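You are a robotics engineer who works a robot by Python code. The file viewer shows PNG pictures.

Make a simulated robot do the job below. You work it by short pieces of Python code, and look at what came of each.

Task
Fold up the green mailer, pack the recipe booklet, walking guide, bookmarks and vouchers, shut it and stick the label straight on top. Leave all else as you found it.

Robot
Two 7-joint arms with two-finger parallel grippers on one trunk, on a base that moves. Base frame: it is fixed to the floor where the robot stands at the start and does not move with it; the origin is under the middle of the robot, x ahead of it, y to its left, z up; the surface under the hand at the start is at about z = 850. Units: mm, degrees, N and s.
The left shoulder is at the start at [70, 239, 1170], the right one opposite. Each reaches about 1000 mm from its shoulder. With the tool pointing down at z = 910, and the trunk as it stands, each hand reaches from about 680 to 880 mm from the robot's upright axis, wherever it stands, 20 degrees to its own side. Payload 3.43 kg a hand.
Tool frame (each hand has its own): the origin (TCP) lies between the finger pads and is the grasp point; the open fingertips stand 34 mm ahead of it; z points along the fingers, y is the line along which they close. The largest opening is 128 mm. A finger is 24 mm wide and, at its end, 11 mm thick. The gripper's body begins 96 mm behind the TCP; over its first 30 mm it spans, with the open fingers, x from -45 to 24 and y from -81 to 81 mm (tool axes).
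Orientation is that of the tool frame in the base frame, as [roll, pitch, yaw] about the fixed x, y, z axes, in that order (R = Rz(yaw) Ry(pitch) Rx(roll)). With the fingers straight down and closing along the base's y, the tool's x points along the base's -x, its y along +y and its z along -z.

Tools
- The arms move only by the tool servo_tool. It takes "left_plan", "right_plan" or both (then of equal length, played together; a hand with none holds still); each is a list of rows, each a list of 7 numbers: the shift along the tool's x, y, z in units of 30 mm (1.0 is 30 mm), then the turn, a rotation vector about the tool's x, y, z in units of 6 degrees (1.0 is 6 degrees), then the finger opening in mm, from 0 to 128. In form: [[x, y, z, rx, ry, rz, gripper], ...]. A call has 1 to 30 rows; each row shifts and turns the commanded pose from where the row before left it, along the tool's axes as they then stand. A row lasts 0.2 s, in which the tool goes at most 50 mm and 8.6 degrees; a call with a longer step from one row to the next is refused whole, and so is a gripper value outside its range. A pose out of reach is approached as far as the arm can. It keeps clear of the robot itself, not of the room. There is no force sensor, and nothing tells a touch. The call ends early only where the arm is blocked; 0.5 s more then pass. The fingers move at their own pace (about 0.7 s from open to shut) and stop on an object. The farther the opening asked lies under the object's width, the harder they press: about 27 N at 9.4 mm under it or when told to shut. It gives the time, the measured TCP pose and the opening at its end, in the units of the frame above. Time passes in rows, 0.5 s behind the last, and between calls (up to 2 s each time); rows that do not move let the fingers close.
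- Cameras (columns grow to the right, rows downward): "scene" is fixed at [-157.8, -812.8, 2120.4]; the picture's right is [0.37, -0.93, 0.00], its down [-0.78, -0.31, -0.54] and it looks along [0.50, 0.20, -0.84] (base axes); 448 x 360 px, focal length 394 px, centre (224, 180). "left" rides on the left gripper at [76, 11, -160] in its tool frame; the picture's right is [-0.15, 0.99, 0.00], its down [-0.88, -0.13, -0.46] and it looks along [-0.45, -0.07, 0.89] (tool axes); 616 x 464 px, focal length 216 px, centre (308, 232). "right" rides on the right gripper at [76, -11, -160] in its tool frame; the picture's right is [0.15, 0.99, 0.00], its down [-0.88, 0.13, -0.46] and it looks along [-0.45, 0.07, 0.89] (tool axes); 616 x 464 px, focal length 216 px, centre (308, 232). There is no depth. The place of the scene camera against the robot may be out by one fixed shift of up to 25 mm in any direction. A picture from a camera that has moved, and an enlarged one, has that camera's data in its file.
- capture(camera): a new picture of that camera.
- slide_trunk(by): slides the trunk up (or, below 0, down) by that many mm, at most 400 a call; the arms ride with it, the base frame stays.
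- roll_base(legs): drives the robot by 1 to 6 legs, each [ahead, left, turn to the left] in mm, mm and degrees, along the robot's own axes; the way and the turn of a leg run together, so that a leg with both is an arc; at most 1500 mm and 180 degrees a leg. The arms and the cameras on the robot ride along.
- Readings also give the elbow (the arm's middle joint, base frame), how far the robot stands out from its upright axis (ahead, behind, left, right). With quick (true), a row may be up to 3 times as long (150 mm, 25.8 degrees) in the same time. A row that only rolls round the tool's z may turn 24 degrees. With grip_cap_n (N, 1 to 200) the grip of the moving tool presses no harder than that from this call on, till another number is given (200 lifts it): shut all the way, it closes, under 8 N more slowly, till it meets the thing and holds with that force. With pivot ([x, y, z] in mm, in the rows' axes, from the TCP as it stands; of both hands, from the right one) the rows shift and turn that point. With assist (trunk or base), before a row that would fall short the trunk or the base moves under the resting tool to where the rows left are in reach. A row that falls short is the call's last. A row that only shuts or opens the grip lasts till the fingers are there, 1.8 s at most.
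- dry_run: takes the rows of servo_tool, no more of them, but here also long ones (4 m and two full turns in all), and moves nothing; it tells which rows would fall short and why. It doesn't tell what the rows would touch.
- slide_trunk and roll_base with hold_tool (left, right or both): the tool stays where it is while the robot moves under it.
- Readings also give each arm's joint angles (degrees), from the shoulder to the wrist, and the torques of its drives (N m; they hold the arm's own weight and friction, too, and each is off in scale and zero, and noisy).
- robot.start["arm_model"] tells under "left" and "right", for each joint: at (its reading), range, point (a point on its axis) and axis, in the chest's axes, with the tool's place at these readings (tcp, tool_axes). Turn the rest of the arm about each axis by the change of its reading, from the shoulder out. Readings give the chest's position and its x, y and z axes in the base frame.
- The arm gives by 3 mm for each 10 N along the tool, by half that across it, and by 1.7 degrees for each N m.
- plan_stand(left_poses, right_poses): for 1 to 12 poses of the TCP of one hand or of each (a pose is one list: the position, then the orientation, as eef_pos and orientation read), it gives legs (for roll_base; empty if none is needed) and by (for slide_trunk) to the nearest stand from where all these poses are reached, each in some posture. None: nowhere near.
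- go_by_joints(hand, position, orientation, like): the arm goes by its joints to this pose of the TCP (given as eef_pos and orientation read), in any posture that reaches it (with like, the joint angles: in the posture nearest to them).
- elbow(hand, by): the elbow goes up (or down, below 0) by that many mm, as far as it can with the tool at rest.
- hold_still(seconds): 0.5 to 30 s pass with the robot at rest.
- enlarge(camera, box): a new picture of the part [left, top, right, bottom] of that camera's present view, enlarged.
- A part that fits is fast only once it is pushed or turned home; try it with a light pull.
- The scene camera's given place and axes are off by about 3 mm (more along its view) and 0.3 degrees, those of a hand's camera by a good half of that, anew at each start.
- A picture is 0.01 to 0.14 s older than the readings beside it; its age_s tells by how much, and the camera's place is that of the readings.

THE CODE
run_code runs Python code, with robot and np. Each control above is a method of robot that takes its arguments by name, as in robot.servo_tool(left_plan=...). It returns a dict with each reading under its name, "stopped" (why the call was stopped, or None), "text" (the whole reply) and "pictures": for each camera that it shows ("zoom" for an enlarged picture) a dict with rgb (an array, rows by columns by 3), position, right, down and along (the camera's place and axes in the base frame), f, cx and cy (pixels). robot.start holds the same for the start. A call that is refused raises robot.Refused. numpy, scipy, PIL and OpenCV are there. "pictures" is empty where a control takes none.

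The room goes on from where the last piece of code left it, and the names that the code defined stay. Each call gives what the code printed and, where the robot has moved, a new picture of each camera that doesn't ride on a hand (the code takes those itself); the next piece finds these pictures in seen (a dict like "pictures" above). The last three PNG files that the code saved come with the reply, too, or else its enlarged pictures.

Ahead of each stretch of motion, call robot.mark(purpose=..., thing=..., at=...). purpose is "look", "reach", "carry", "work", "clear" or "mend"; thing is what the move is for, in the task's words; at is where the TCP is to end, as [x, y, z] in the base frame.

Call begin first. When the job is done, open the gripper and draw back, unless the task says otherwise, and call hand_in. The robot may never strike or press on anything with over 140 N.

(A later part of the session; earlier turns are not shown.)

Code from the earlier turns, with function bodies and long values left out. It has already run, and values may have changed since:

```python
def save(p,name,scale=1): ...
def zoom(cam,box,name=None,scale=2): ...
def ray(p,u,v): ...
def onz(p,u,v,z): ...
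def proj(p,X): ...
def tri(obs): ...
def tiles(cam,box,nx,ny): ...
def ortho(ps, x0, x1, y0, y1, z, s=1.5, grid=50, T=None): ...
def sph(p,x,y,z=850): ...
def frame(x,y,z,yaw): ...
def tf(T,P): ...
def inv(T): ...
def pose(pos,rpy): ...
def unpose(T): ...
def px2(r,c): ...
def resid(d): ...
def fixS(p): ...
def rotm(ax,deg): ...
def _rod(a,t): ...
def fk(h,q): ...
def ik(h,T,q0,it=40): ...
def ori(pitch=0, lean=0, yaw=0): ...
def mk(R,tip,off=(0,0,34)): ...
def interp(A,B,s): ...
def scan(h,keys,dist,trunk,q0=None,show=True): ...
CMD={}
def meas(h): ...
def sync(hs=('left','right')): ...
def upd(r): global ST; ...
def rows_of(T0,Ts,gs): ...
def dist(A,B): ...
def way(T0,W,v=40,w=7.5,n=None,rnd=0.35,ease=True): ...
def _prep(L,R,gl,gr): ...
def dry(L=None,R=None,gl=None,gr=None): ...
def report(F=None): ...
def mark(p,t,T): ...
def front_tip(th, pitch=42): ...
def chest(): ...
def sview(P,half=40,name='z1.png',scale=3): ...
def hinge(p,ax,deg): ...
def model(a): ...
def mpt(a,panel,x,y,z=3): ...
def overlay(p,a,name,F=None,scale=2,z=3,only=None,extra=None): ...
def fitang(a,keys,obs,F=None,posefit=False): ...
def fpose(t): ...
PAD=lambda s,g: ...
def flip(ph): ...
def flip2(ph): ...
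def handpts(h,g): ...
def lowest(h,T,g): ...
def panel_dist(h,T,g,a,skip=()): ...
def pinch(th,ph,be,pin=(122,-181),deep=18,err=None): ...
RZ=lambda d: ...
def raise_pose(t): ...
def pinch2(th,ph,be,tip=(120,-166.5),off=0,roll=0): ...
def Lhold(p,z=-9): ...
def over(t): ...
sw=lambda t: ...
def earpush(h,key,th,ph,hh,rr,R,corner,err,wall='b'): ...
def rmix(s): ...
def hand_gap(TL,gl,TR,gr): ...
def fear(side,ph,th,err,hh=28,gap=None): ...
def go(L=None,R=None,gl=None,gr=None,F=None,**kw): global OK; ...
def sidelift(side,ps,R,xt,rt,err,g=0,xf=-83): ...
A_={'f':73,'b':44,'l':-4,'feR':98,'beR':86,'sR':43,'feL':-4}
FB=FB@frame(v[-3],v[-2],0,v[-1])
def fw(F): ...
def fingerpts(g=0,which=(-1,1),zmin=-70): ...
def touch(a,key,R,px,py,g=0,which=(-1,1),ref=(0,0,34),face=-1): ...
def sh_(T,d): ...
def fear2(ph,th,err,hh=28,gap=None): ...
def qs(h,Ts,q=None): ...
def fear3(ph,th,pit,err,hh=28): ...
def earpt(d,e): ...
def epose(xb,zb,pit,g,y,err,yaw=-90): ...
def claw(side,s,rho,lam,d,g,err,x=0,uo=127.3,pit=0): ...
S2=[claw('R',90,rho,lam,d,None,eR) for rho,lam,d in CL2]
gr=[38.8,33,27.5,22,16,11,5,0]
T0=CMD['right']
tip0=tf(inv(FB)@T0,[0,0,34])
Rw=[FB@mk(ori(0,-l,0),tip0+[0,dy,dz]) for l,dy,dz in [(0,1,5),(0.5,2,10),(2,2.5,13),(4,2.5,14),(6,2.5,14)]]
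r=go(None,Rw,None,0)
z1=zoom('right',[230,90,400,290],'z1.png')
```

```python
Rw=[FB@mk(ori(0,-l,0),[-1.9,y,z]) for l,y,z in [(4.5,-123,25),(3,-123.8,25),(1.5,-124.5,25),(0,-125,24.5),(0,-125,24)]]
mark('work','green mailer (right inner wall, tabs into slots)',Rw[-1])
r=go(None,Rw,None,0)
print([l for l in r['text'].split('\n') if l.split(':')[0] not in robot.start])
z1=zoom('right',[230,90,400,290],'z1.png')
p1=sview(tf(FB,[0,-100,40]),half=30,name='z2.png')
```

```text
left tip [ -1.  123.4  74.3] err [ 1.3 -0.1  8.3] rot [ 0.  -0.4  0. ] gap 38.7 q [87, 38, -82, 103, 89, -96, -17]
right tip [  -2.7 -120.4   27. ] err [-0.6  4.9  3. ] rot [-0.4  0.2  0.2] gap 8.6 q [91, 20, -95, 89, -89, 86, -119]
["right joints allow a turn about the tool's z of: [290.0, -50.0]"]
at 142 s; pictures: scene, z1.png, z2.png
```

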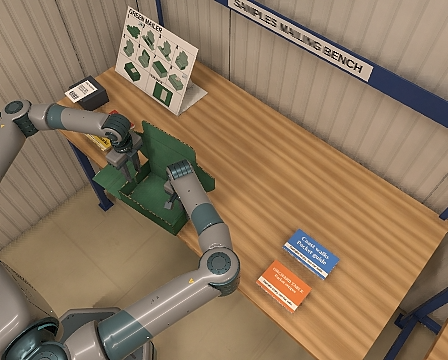

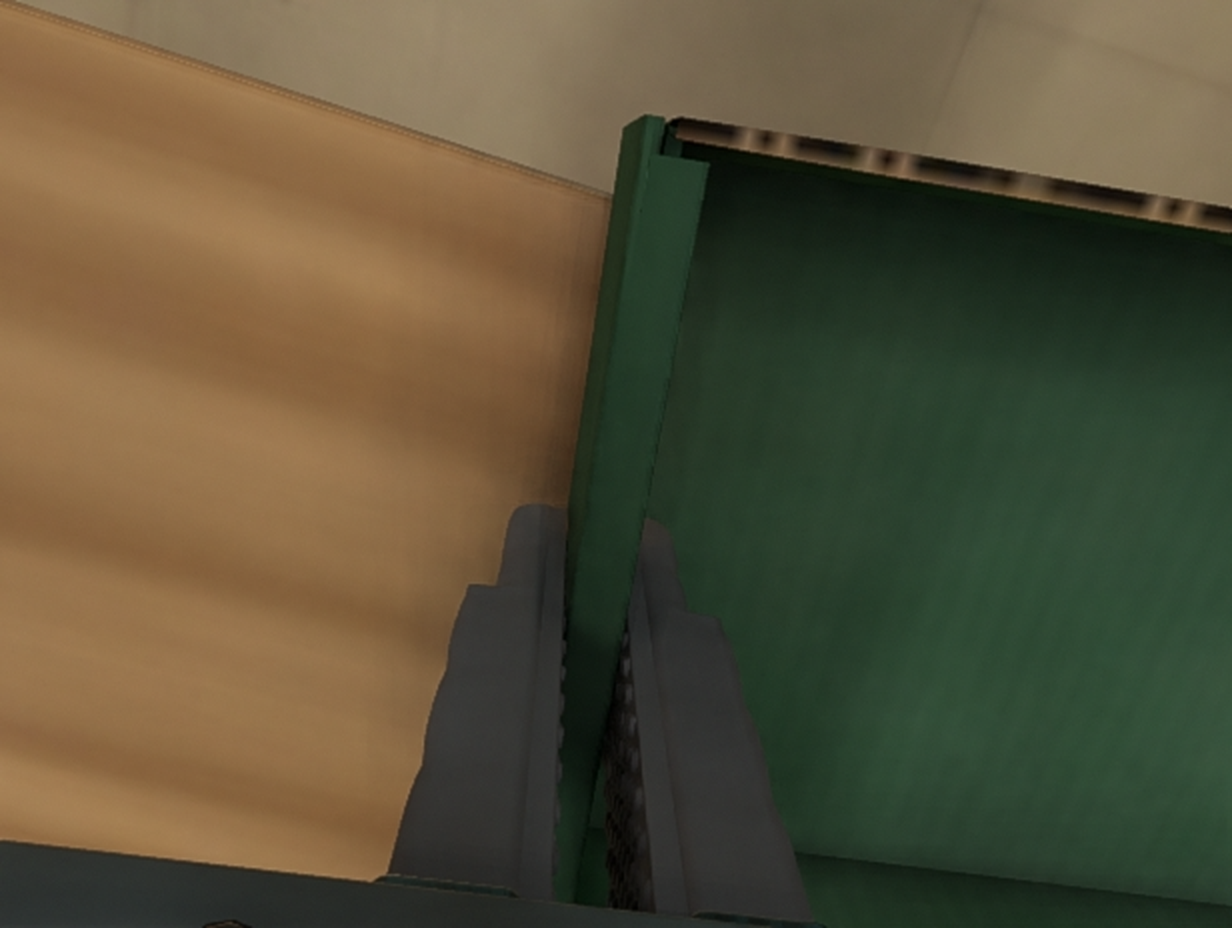

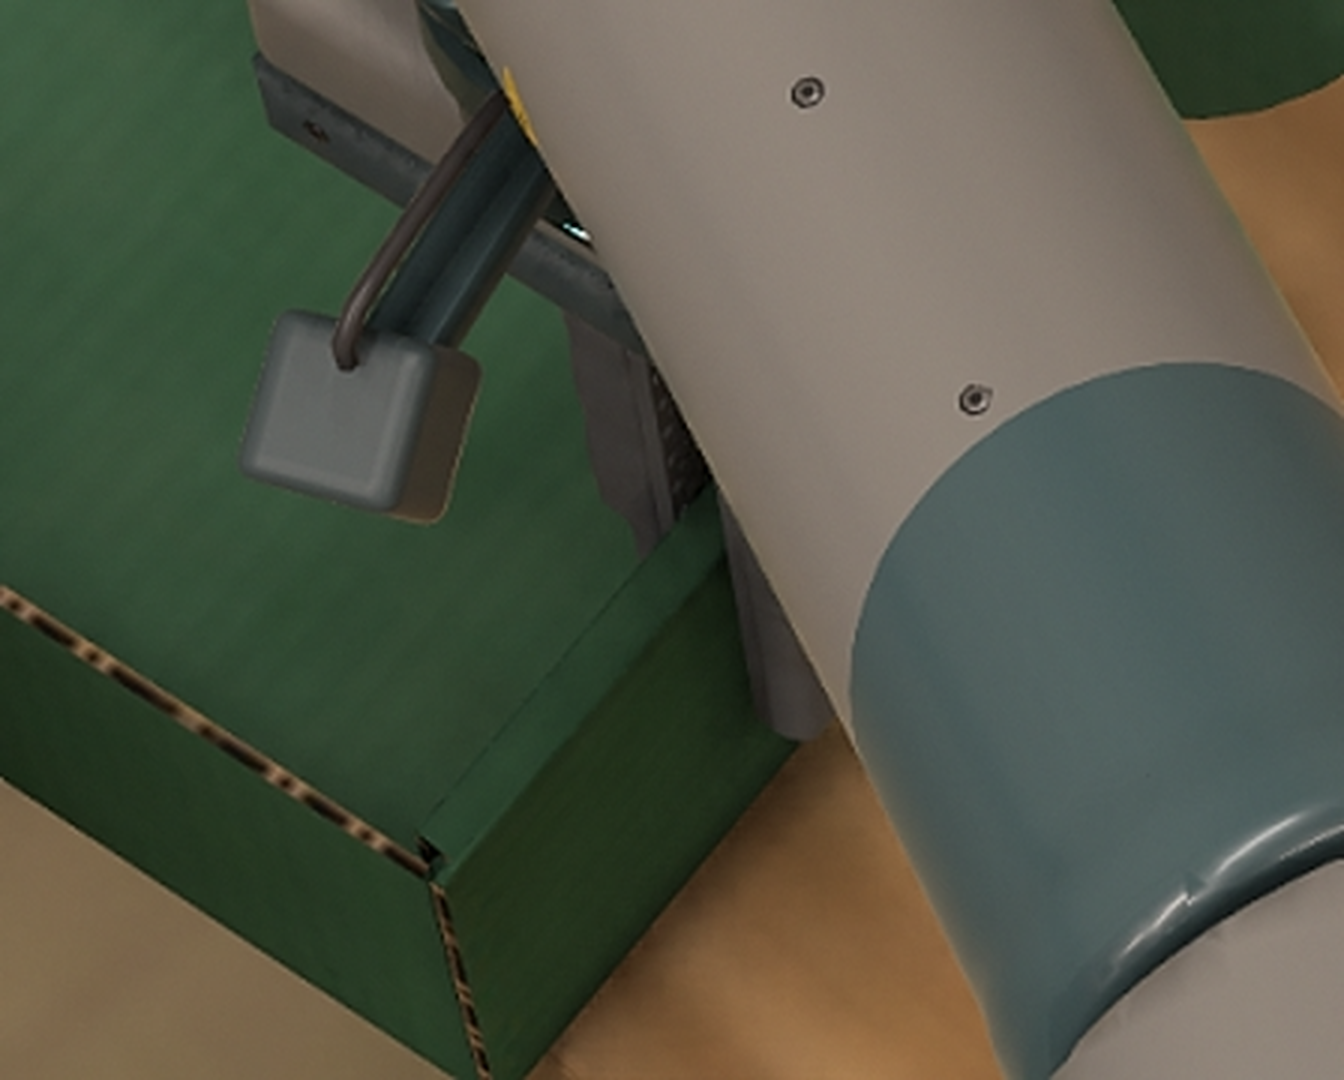

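```python
def seat(side,lam,O,depth,g0=8.6):
    sg=1 if side=='L' else -1; l=np.radians(lam); g=(g0+depth*np.sin(l))/np.cos(l)
    return FB@mk(ori(0,-sg*lam,0),O,(0,sg*g/2,34-depth))
Rw=[seat('R',l,[-1.9,-129.3,77-dz],53) for l,dz in [(1.5,2),(4,4),(7,5),(10,5),(13,5),(13,5)]]
print([tf(inv(FB)@T,[0,0,34]).round(1).tolist() for T in Rw])
mark('work','green mailer (press right inner wall down into its slots)',Rw[-1])
r=go(None,Rw,None,0)
print([l for l in r['text'].split('\n') if l.split(':')[0] not in robot.start])
z1=zoom('right',[230,90,400,290],'z1.png')
p1=sview(tf(FB,[0,-100,40]),half=30,name='z2.png')
```

```text
[[-1.9, -125.7, 21.9], [-1.9, -126.8, 19.7], [-1.9, -128.2, 18.5], [-1.9, -129.6, 18.2], [-1.9, -131.0, 18.0], [-1.9, -131.0, 18.0]]
left tip [ -1.  123.4  74.3] err [ 1.2 -0.1  8.3] rot [ 0.  -0.5  0. ] gap 38.7 q [87, 38, -82, 103, 89, -96, -17]
right tip [  -3.5 -126.4   26.9] err [-1.5  3.2  9.2] rot [2.4 0.2 0. ] gap 17.6 q [93, 15, -99, 87, -91, 92, -116]
["right joints allow a turn about the tool's z of: [290.0, -50.0]"]
at 143 s; pictures: scene, z1.png, z2.png
```

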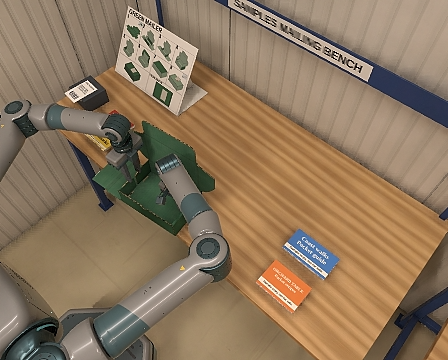

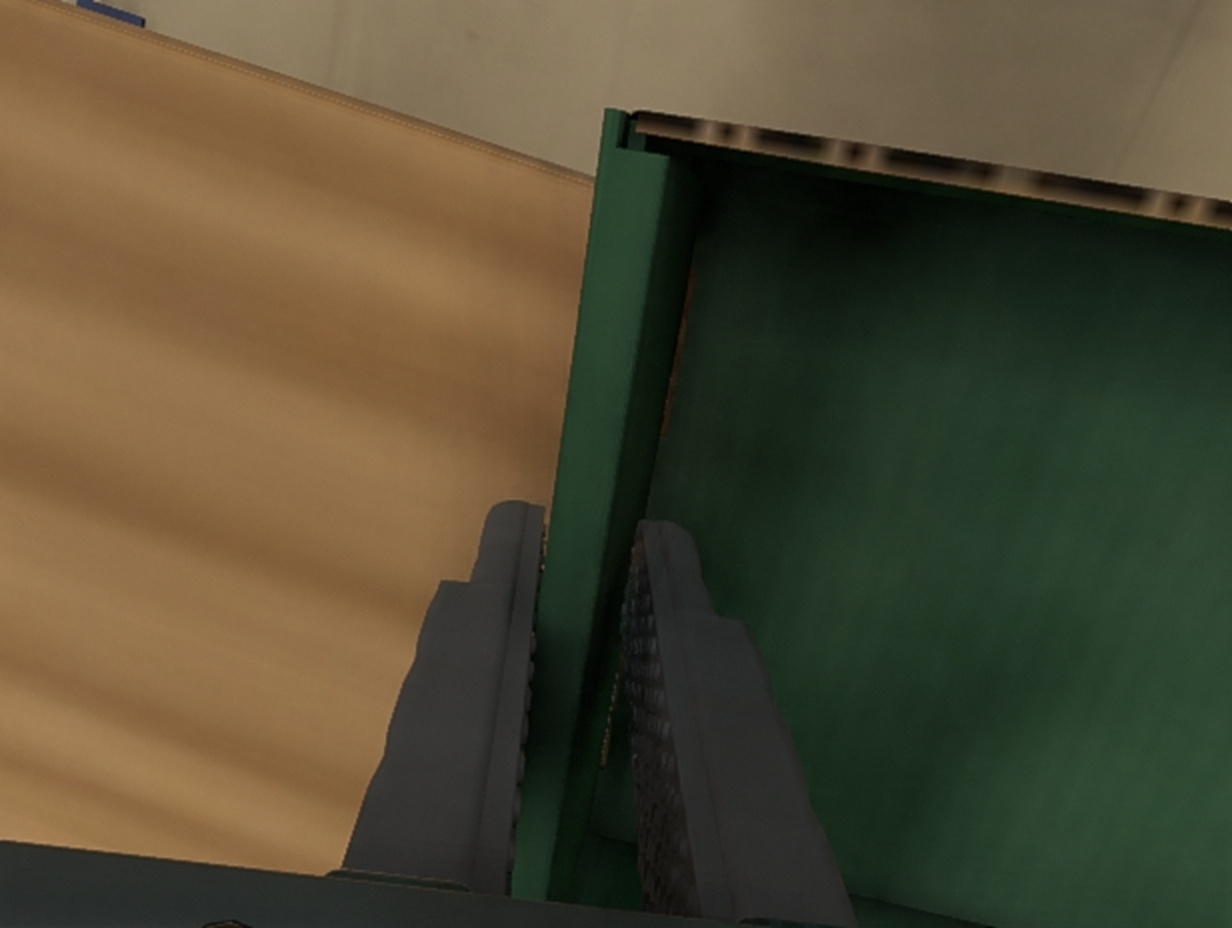

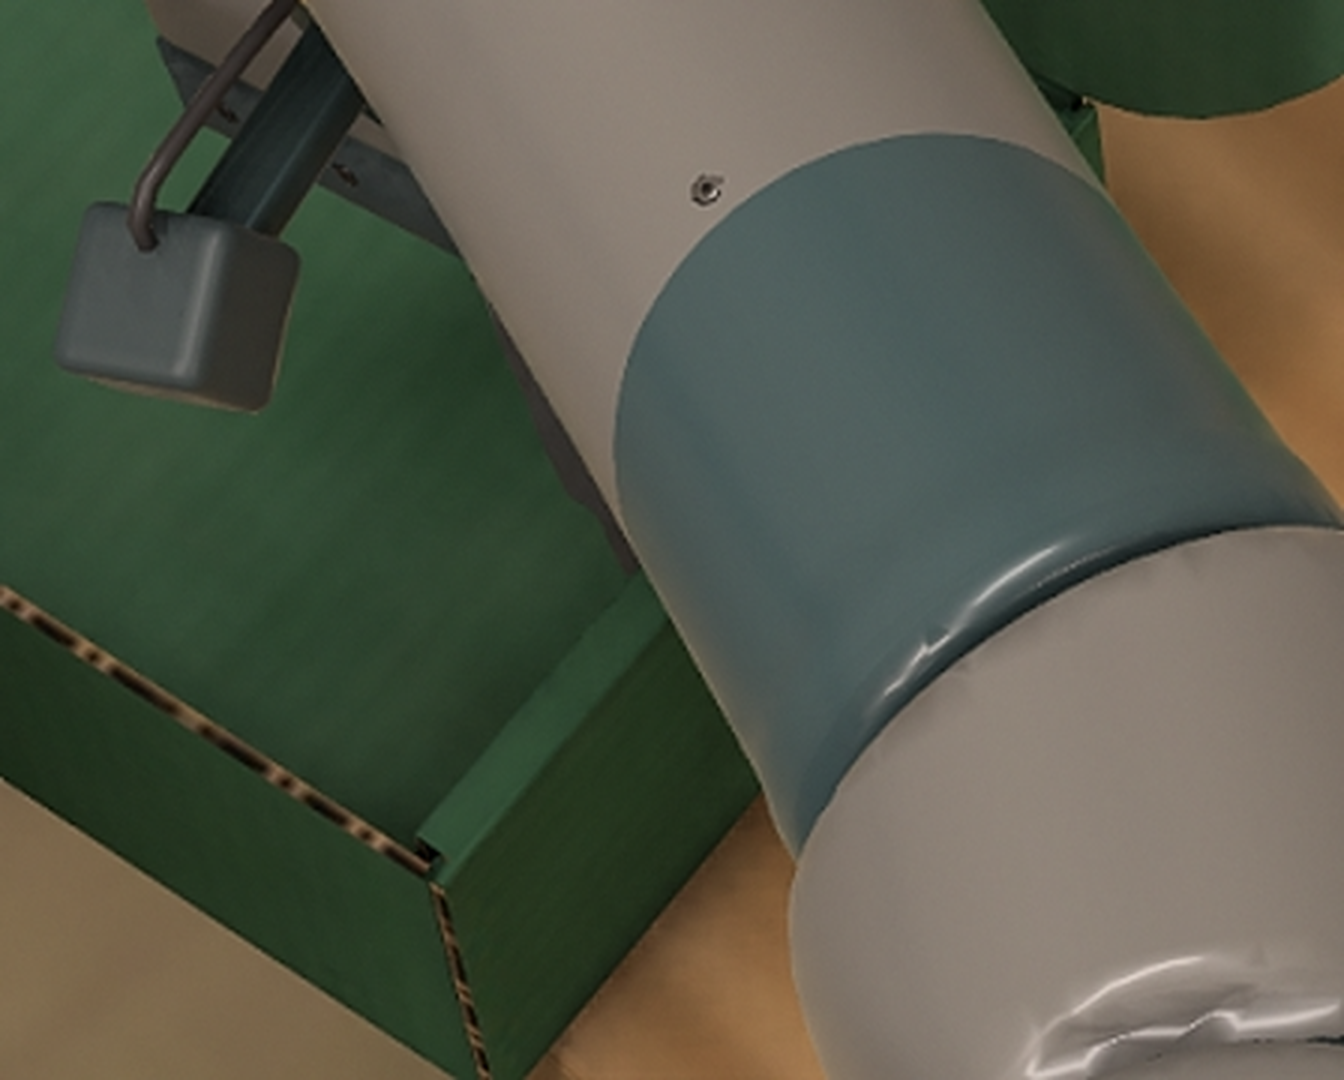

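```python
z1=zoom('right',[270,100,373,178],'z1.png')
z2=zoom('right',[270,150,373,228],'z2.png')
p2=sview(tf(FB,[-78,-121,78]),half=10,name='z3.png',scale=2)
```

```text
at 143 s; pictures: z1.png, z2.png, z3.png
```

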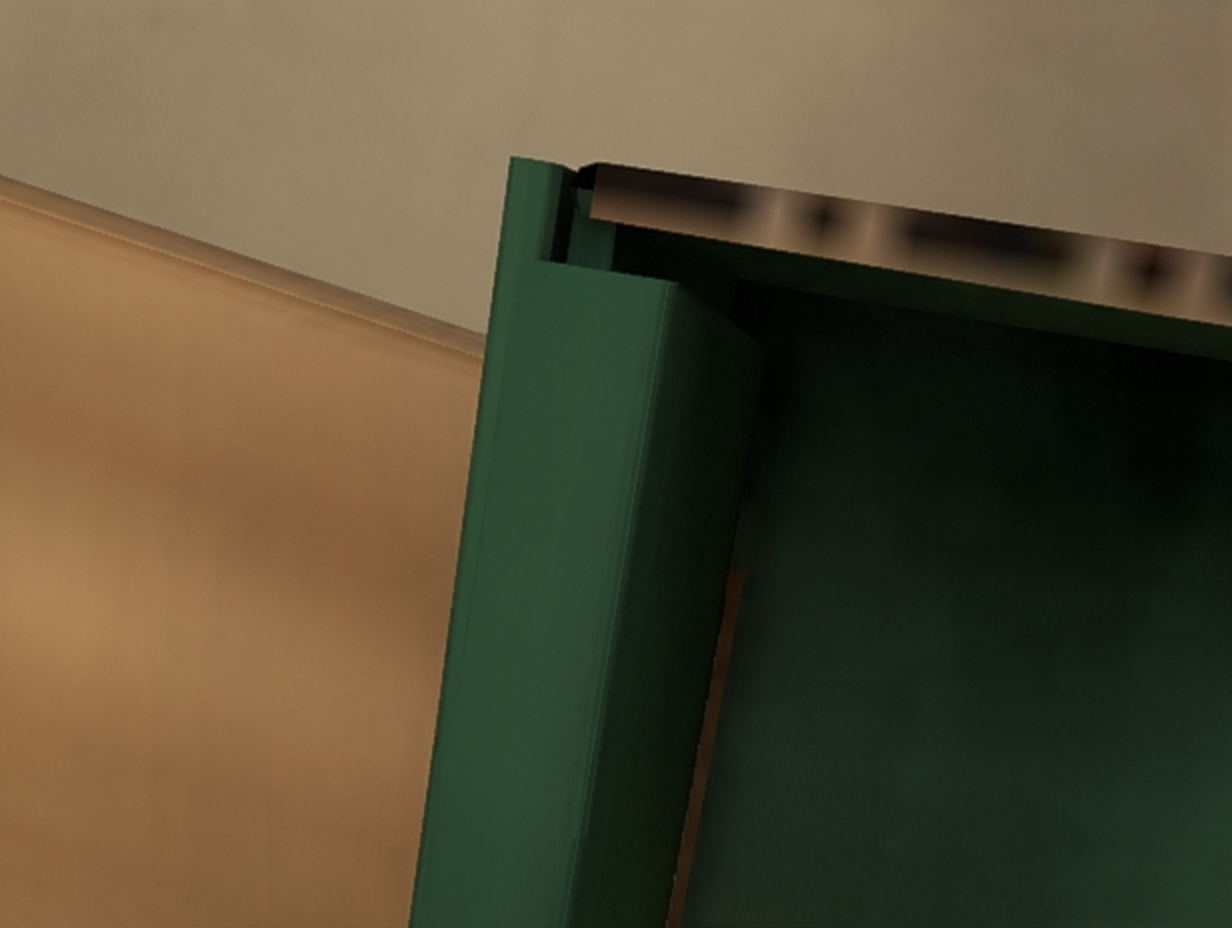

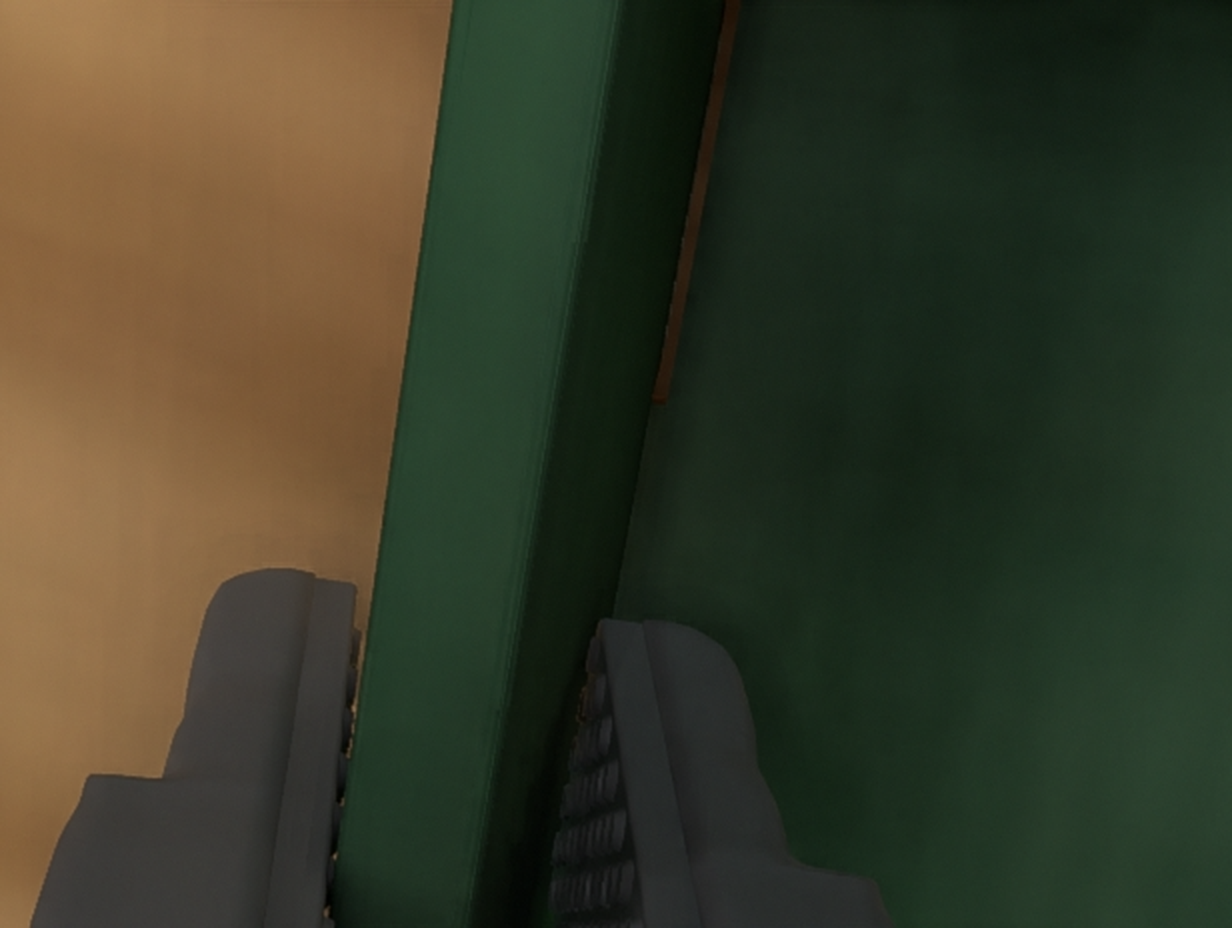

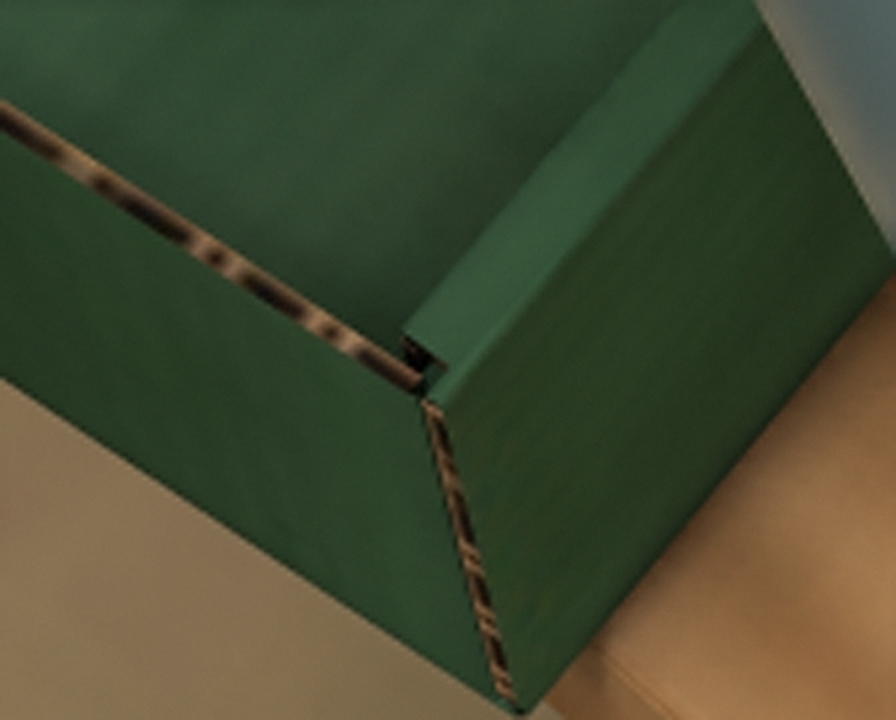

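```python
Rw=[seat('R',l,[-1.9,-129.3,77-dz],53) for l,dz in [(15.5,6.5),(18,8),(20,9),(20,9)]]
print([hand_gap(CMD['left'],39,T,25) for T in Rw])
mark('work','green mailer (press right inner wall down into its slots)',Rw[-1])
r=go(None,Rw,None,0)
print([l for l in r['text'].split('\n') if l.split(':')[0] not in robot.start])
z1=zoom('right',[270,100,373,178],'z1.png')
p2=sview(tf(FB,[-78,-121,78]),half=10,name='z3.png',scale=2)
```

```text
[59, 47, 38, 38]
left tip [ -1.  123.4  74.3] err [ 1.2 -0.1  8.3] rot [ 0.  -0.5  0.1] gap 38.7 q [87, 38, -82, 103, 88, -96, -17]
right tip [  -2.  -128.6   24.8] err [-0.   4.2 11.9] rot [ 2.4 -0.  -0.1] gap 24.8 q [94, 11, -102, 85, -93, 96, -115]
["right joints allow a turn about the tool's z of: [290.0, -50.0]"]
at 144 s; pictures: scene, z1.png, z3.png
```

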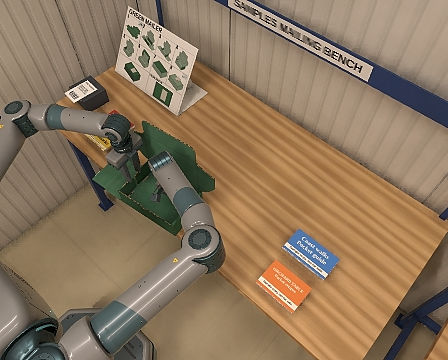

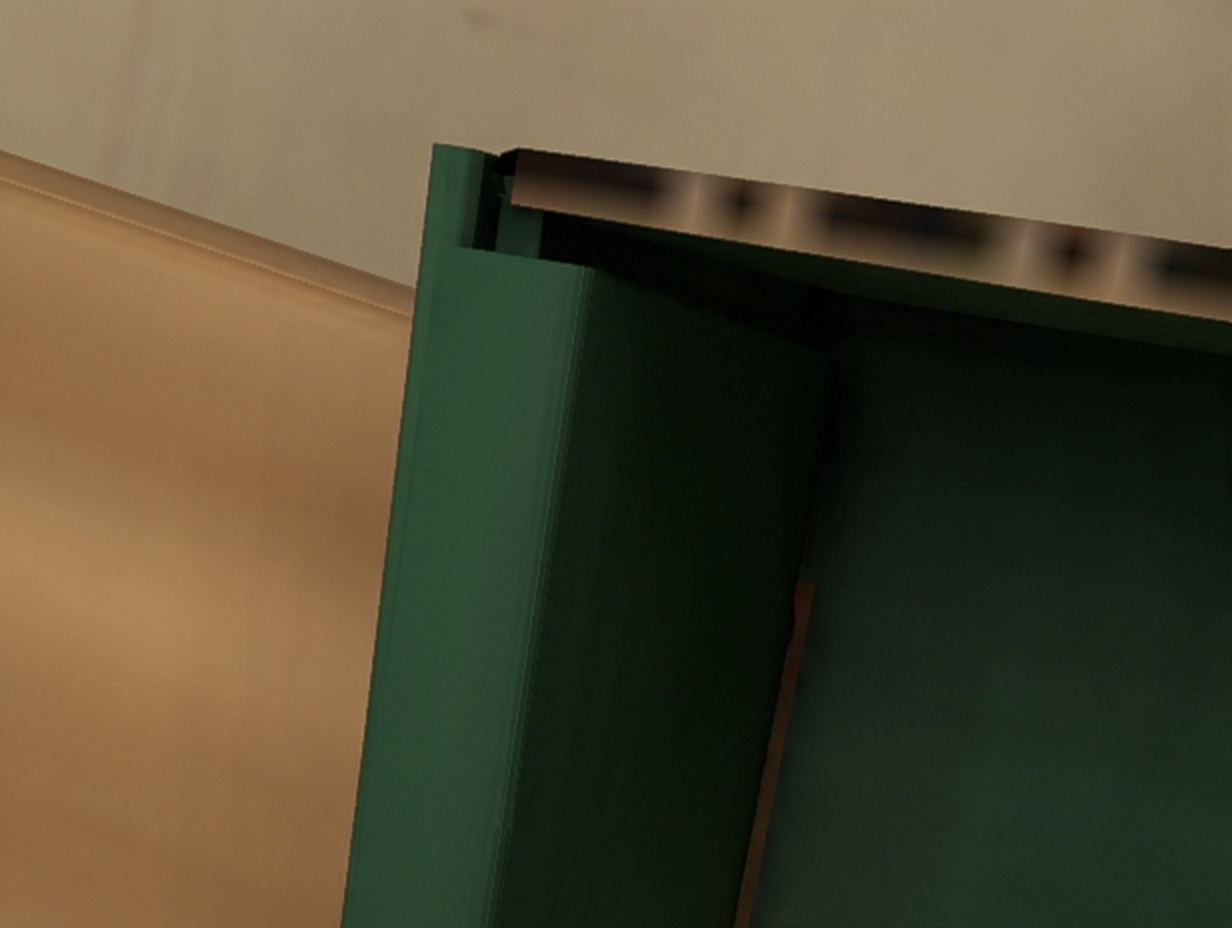

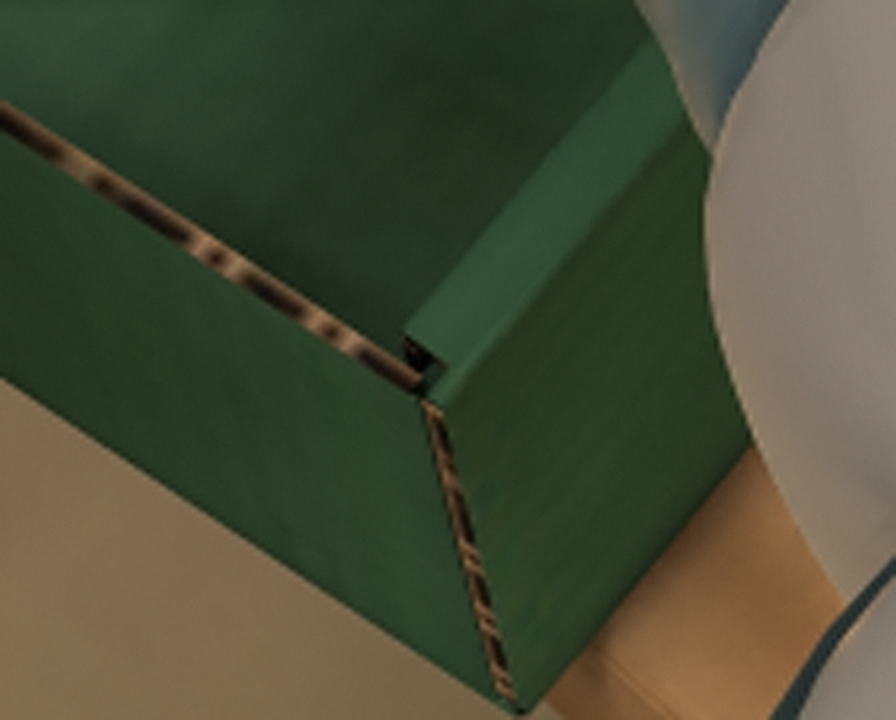

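```python
print(r['text']); print(list(robot.start.keys())); print(list(r.keys()))
```

```text
t: 144.5
left_eef_pos: [462.6, -202.3, 958.5]
left_orientation: [179.5, 0.0, 77.4]
left_finger_gap: 38.7
left_joint angles: [87.1, 37.7, -82.1, 102.8, 88.5, -96.3, -16.9]
left_joint torques: [11.82, -0.23, 5.12, 1.84, 0.69, -0.11, -0.4]
left_elbow: [402.7, 130.8, 1156.9]
right_eef_pos: [408.7, -437.9, 907.4]
right_orientation: [-162.4, 0.0, 167.2]
right_finger_gap: 24.8
right_joint angles: [93.7, 11.0, -101.6, 84.6, -92.7, 95.5, -114.7]
right_joint torques: [10.94, -2.73, 2.21, 0.35, -1.19, -1.41, -0.01]
right_elbow: [190.3, -610.7, 1194.3]
right joints allow a turn about the tool's z of: [290.0, -50.0]
trunk travel left (down, up): [-652.0, 288.0]
robot x, y, heading: [-166.2, -160.4, -20.8]
stands out: [679.0, 299.0, 550.0, 363.0]
chest position: [-167.4, -164.8, 1171.5]
chest axes: [[0.9353, -0.3539, -0.0011], [0.3539, 0.9353, 0.0002], [0.001, -0.0006, 1.0]]
['stopped', 'text', 't', 'left_eef_pos', 'left_orientation', 'left_finger_gap', 'left_joint angles', 'left_joint torques', 'left_elbow', 'right_eef_pos', 'right_orientation', 'right_finger_gap', 'right_joint angles', 'right_joint torques', 'right_elbow', 'trunk travel left (down, up)', 'robot x, y, heading', 'stands out', 'chest position', 'chest axes', 'pictures', 'arm_model']
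['stopped', 'text', 't', 'left_eef_pos', 'left_orientation', 'left_finger_gap', 'left_joint angles', 'left_joint torques', 'left_elbow', 'right_eef_pos', 'right_orientation', 'right_finger_gap', 'right_joint angles', 'right_joint torques', 'right_elbow', "right joints allow a turn about the tool's z of", 'trunk travel left (down, up)', 'robot x, y, heading', 'stands out', 'chest position', 'chest axes', 'pictures']
at 144 s; pictures: none, as the robot has not moved
```

```python
Rw=[seat('R',l,[-1.9,-129.3,77-dz],53) for l,dz in [(18,2),(14,0),(8,0),(3,0),(0,0)]]
mark('work','green mailer (check that the right inner wall holds)',Rw[-1])
r=go(None,Rw,None,[38,38,38,38,38])
z1=zoom('right',[230,90,400,290],'z1.png')
p2=sview(tf(FB,[-78,-121,78]),half=10,name='z3.png',scale=2)
```

```text
left tip [ -0.9 123.8  74.2] err [1.3 0.3 8.2] rot [ 0.  -0.4  0. ] gap 38.7 q [87, 38, -82, 103, 89, -96, -17]
right tip [  -3.3 -122.2   24.7] err [-1.4  3.   0.7] rot [-0.5 -0.   0.1] gap 37.6 q [91, 20, -95, 90, -90, 86, -118]
at 147 s; pictures: scene, z1.png, z3.png
```

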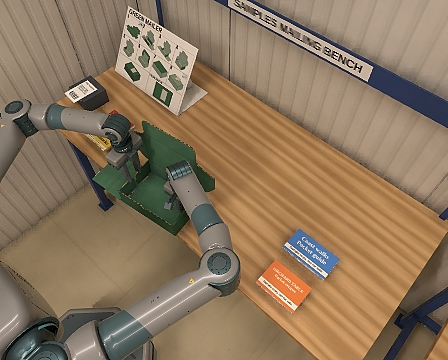

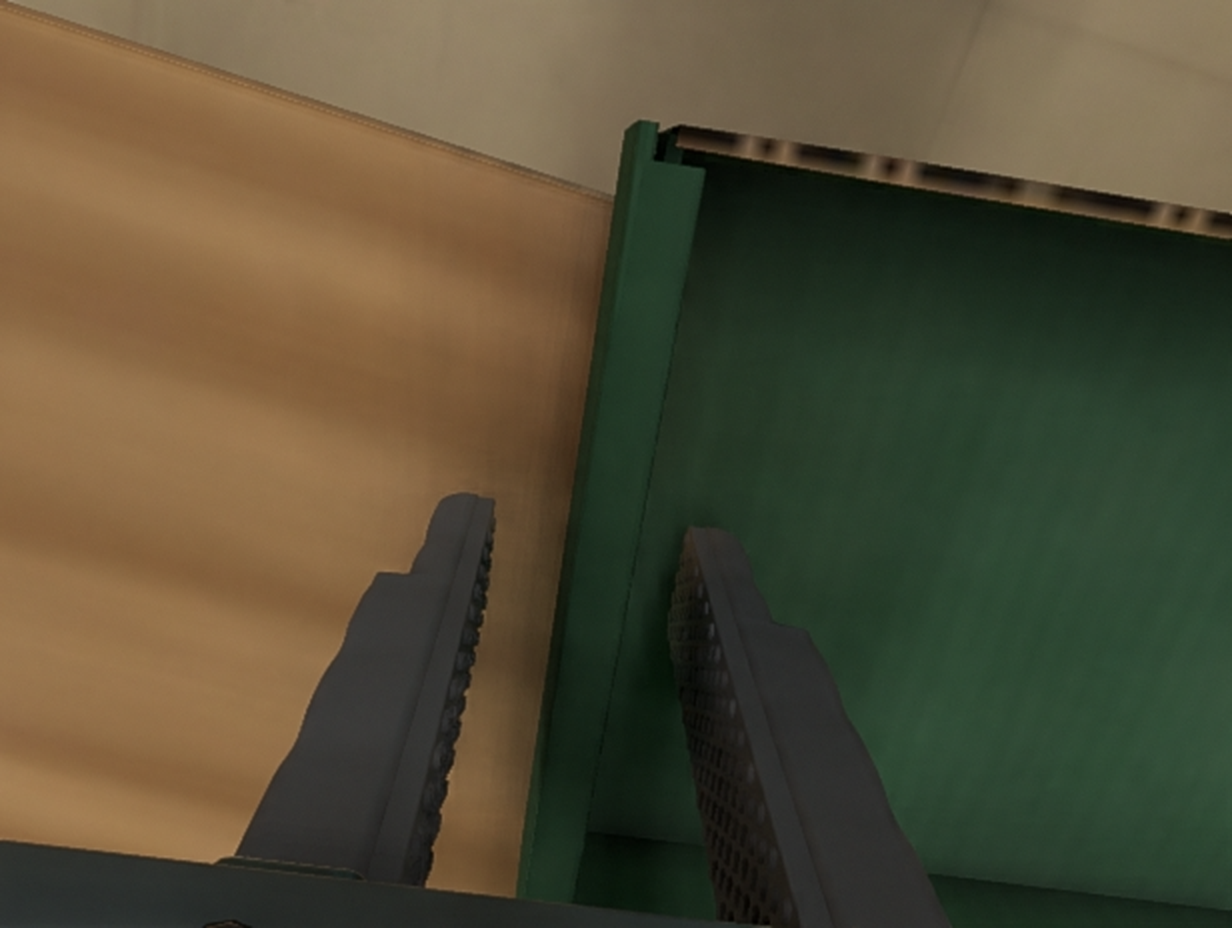

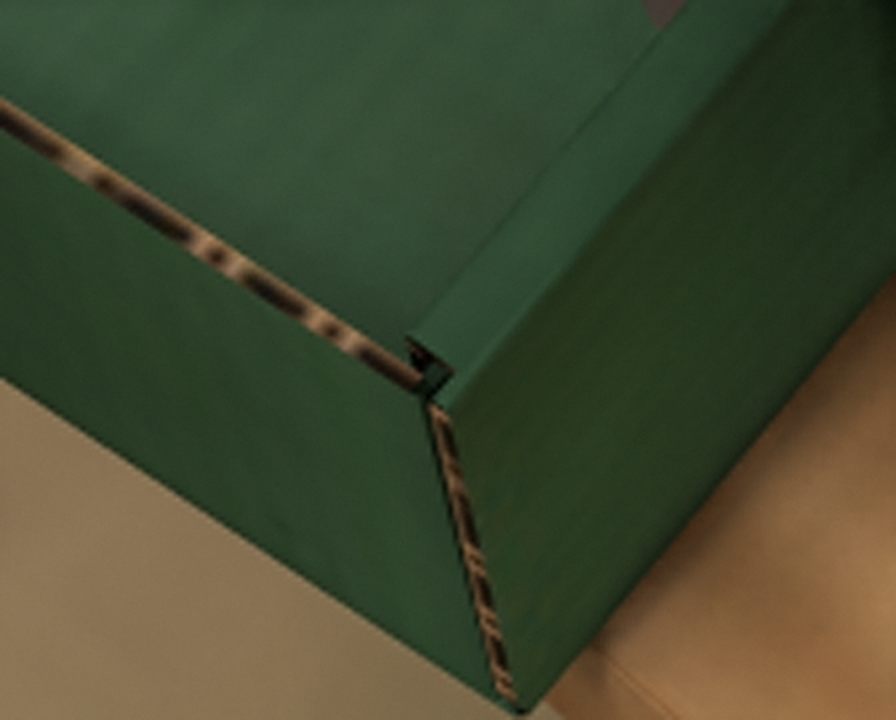

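```python
A_.update(sR=90,rR=180,feR=90,beR=90)
eL=np.array([-1.,0.5,1])
CLL=[(-3.5,0,40,58,39,-52),(5,0,40,58,39,-52),(14,3,39,57,39,-51),(24,8,37,56,44,-47),(34,14,35,55,49,-41),(44,20,32,55,54,-33),(54,25,29,54,60,-24),(64,30,26,54,60,-15),(74,35,24,53,60,-8),(83,39,22,53,60,-3),(90,45,19,52,60,0),(90,58,17,52,60,0),(90,73,16,52,60,0),(90,89,15,52,60,0)]
SLs=[claw('L',s,rho,lam,d,g,eL,x=x) for s,rho,lam,d,g,x in CLL]
for (T,g,c),k in zip(SLs,CLL): print(k,tf(inv(FB)@T,[[0,-g/2,34],[0,g/2,34]]).round(0).tolist(),c.round(),lowest('left',T,g))
C0=SLs[0][0]
l1=sh_(CMD['left'],[0,0,42]); l2=FB@mk(ori(0,18,-48),[-28,232,104]); l3=sh_(C0@frame(0,0,-62,0),FB[:3,:3]@[0,4,0])
Lw=way(CMD['left'],[sh_(CMD['left'],[0,0,9])],n=2)
Lw+=way(Lw[-1],[l1,l2,l3,C0],v=42,w=8.2,rnd=0.3)
print([(tf(inv(FB)@T,[0,0,34]).round(0).tolist(),panel_dist('left',T,39,A_)) for T in Lw])
r=dry(Lw+[s[0] for s in SLs[1:]],None,39,None)
```

```text
(-3.5, 0, 40, 58, 39, -52) [[-51.0, 272.0, -57.0], [-51.0, 302.0, -82.0]] [-40. 289.] {'fing': -88, 'body': -15, 'cam': 53, 'wrist': 65}
(5, 0, 40, 58, 39, -52) [[-51.0, 277.0, -18.0], [-51.0, 306.0, -43.0]] [-40. 290.] {'fing': -49, 'body': 24, 'cam': 92, 'wrist': 103}
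(14, 3, 39, 57, 39, -51) [[-50.0, 274.0, 14.0], [-50.0, 305.0, -10.0]] [-39. 290.] {'fing': -16, 'body': 59, 'cam': 127, 'wrist': 139}
(24, 8, 37, 56, 44, -47) [[-46.0, 264.0, 49.0], [-46.0, 299.0, 23.0]] [-35. 289.] {'fing': 17, 'body': 98, 'cam': 166, 'wrist': 180}
(34, 14, 35, 55, 49, -41) [[-40.0, 244.0, 80.0], [-40.0, 284.0, 52.0]] [-29. 289.] {'fing': 47, 'body': 132, 'cam': 201, 'wrist': 216}
(44, 20, 32, 55, 54, -33) [[-32.0, 219.0, 104.0], [-32.0, 264.0, 75.0]] [-21. 266.] {'fing': 71, 'body': 163, 'cam': 232, 'wrist': 249}
(54, 25, 29, 54, 60, -24) [[-23.0, 194.0, 118.0], [-23.0, 246.0, 89.0]] [-12. 265.] {'fing': 84, 'body': 183, 'cam': 252, 'wrist': 271}
(64, 30, 26, 54, 60, -15) [[-14.0, 167.0, 127.0], [-14.0, 221.0, 101.0]] [ -3. 264.] {'fing': 97, 'body': 200, 'cam': 268, 'wrist': 290}
(74, 35, 24, 53, 60, -8) [[-7.0, 139.0, 129.0], [-7.0, 194.0, 105.0]] [  4. 263.] {'fing': 101, 'body': 207, 'cam': 275, 'wrist': 298}
(83, 39, 22, 53, 60, -3) [[-2.0, 115.0, 127.0], [-2.0, 171.0, 104.0]] [  9. 264.] {'fing': 101, 'body': 210, 'cam': 277, 'wrist': 301}
(90, 45, 19, 52, 60, 0) [[1.0, 96.0, 119.0], [1.0, 153.0, 100.0]] [ 12. 262.] {'fing': 97, 'body': 210, 'cam': 277, 'wrist': 303}
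(90, 58, 17, 52, 60, 0) [[1.0, 88.0, 110.0], [1.0, 145.0, 93.0]] [ 12. 262.] {'fing': 90, 'body': 205, 'cam': 272, 'wrist': 299}
(90, 73, 16, 52, 60, 0) [[1.0, 72.0, 101.0], [1.0, 130.0, 84.0]] [ 12. 271.] {'fing': 81, 'body': 198, 'cam': 264, 'wrist': 292}
(90, 89, 15, 52, 60, 0) [[1.0, 69.0, 86.0], [1.0, 127.0, 70.0]] [ 12. 262.] {'fing': 68, 'body': 185, 'cam': 251, 'wrist': 279}
[([-2.0, 124.0, 71.0], {'fing-feL': 9, 'fing-beL': 9}), ([-2.0, 124.0, 75.0], {'fing-feL': 10, 'fing-beL': 10}), ([-3.0, 124.0, 96.0], {}), ([-7.0, 139.0, 107.0], {}), ([-11.0, 157.0, 106.0], {}), ([-16.0, 175.0, 106.0], {}), ([-20.0, 193.0, 105.0], {}), ([-24.0, 211.0, 103.0], {}), ([-28.0, 229.0, 98.0], {}), ([-32.0, 244.0, 86.0], {}), ([-35.0, 259.0, 69.0], {}), ([-39.0, 273.0, 51.0], {}), ([-42.0, 287.0, 32.0], {}), ([-45.0, 302.0, 14.0], {}), ([-48.0, 316.0, -4.0], {'fing-iL': 12}), ([-51.0, 323.0, -29.0], {}), ([-51.0, 297.0, -58.0], {'fing-iL': 8}), ([-51.0, 287.0, -70.0], {})]
DRY 31 every row is in reach
at 147 s; pictures: scene
```

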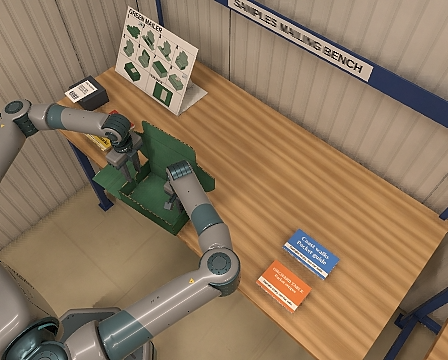

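```python
CLL[:5]=[(-3.5,0,40,67,39,-52),(4,0,40,66,39,-52),(13,3,39,62,39,-51),(23,8,37,58,44,-47),(33,14,35,55,49,-41)]
SLs=[claw('L',s,rho,lam,d,g,eL,x=x) for s,rho,lam,d,g,x in CLL]
C0=SLs[0][0]; print(tf(inv(FB)@C0,[[0,-19.5,34],[0,19.5,34]]).round(0).tolist(),lowest('left',C0,39))
l3=sh_(C0@frame(0,0,-52,0),FB[:3,:3]@[0,6,0])
Lw=[CMD['left']]*2+way(CMD['left'],[sh_(CMD['left'],[0,0,9])],n=2)
Lw+=way(Lw[-1],[l1,l2,l3,C0],v=42,w=8.2,rnd=0.3)
print([(tf(inv(FB)@T,[0,0,34]).round(0).tolist(),panel_dist('left',T,39,A_)) for T in Lw[-6:]])
G1=FB@mk(ori(0,0,0),[-1.9,-123.8,24]); Rw=[G1,G1,G1,sh_(G1,[0,0,-1.5]),sh_(G1,[0,0,-3])]
mark('reach','green mailer (left side wall)',C0)
r=go(Lw,Rw,41,[20,0,0,0,0])
A_.update(f=87,b=87)
Lc=robot.capture(camera='left')['pictures']['left']; overlay(Lc,A_,'Lc.png',FB,2)
p1=sview(tf(FB,[0,110,40]),half=60,name=None); overlay(p1,A_,'z1.png',FB,3)
```

```text
[[-51.0, 282.0, -36.0], [-51.0, 312.0, -61.0]] {'fing': -66, 'body': 6, 'cam': 75, 'wrist': 86}
[([-41.0, 284.0, 47.0], {}), ([-44.0, 300.0, 30.0], {}), ([-47.0, 316.0, 13.0], {}), ([-50.0, 331.0, -5.0], {}), ([-51.0, 309.0, -36.0], {'fing-iL': 11}), ([-51.0, 297.0, -48.0], {'fing-iL': 9})]
left tip [-55.6 295.6 -48.9] err [-4.6 -1.6 -0.8] rot [-0.2 -0.1 -0.2] gap 40.4 q [58, 74, -76, 102, 117, -56, 19]
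right tip [  -4.9 -120.4   23.5] err [-2.9  3.5  2.5] rot [-0.1  0.3  0.2] gap 9.0 q [90, 20, -94, 90, -90, 86, -119]
at 152 s; pictures: scene, Lc.png, z1.png
```

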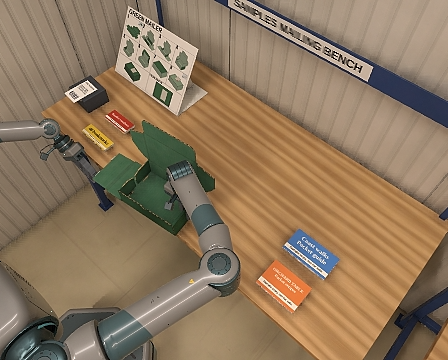

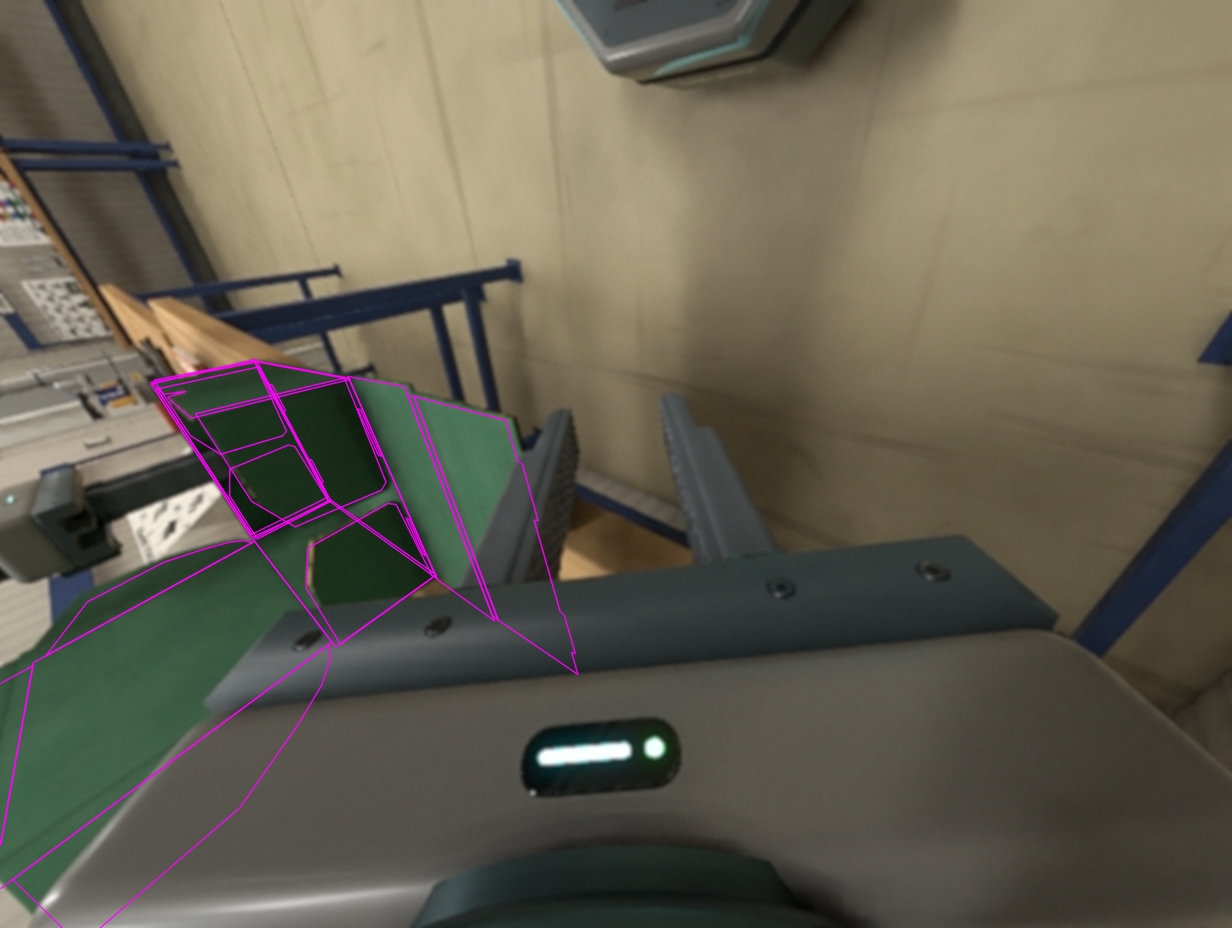

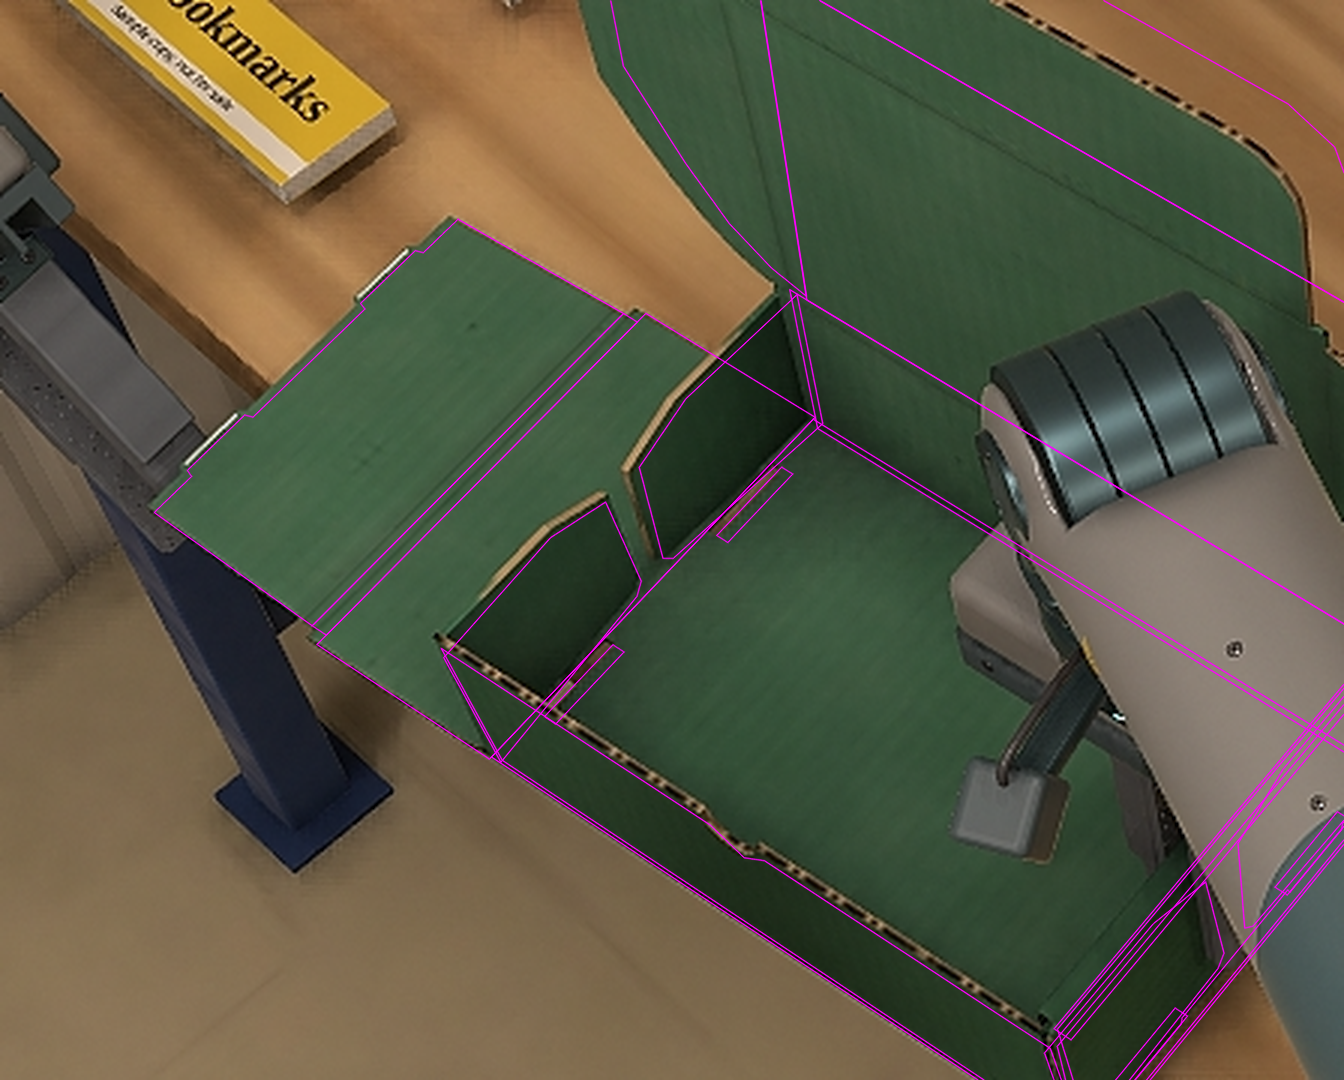

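```python
v=fitang(A_,['b','l'],[(p1,3,1322,328,'l',320,-115.5,1.5),(p1,3,600,75,'dL',229,184.5,1.5),(p1,3,778,285,'b',160,123,1.5)],F=FB@frame(0,2.5,0,0))
A_.update(f=88.7,b=89,l=0.5)
eL=np.array([-1.,-2.5,-1])
SLs=[claw('L',s,rho,lam,d,g,eL,x=x) for s,rho,lam,d,g,x in CLL]
Lw=[s[0] for s in SLs[1:]]; gl=[s[1] for s in SLs[:-1]]; gl=[41 if g==39 else g for g in gl]
Lw[-2]=interp(Lw[-3],Lw[-1],0.55)
Lw=[interp(CMD['left'],Lw[0],0.45)]+Lw; gl=[41]+gl
print([round(dist(a,b)[0]) for a,b in zip([CMD['left']]+Lw,Lw)],gl)
mark('work','green mailer (left side wall up and over)',Lw[-1])
r=go(Lw,None,gl,None)
A_.update(sL=90,rL=86,feL=90,beL=90)
z1=zoom('left',[220,90,390,290]); overlay(z1,A_,'z1.png',FB,2); save(z1,'z2.png',2)
p1=sview(tf(FB,[0,60,60]),half=50,name='z3.png')
print(tf(inv(FB)@meas('left'),[[0,-30,34],[0,30,34]]).round(1))
```

```text
fit {'b': 89.4, 'l': -0.4} res mm [3.4 3.6 1.3 0.1 0.9 1.5]
[11, 14, 30, 34, 35, 38, 29, 31, 29, 25, 21, 12, 17, 14] [41, 41, 41, 41, 44, 49, 54, 60, 60, 60, 60, 60, 60, 60]
left tip [  1.6 101.8  82.8] err [0.4 1.1 3. ] rot [-0.4 -0.2  0. ] gap 60.0 q [88, 44, -82, 105, 95, -82, 69]
right tip [  -2.4 -121.2   23.7] err [-0.5  2.7  2.7] rot [-0.1  0.  -0.6] gap 9.0 q [91, 20, -94, 90, -90, 86, -118]
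[[  1.6  72.9  90.8]
 [  1.6 130.7  74.9]]
at 156 s; pictures: scene, z1.png, z2.png, z3.png
```

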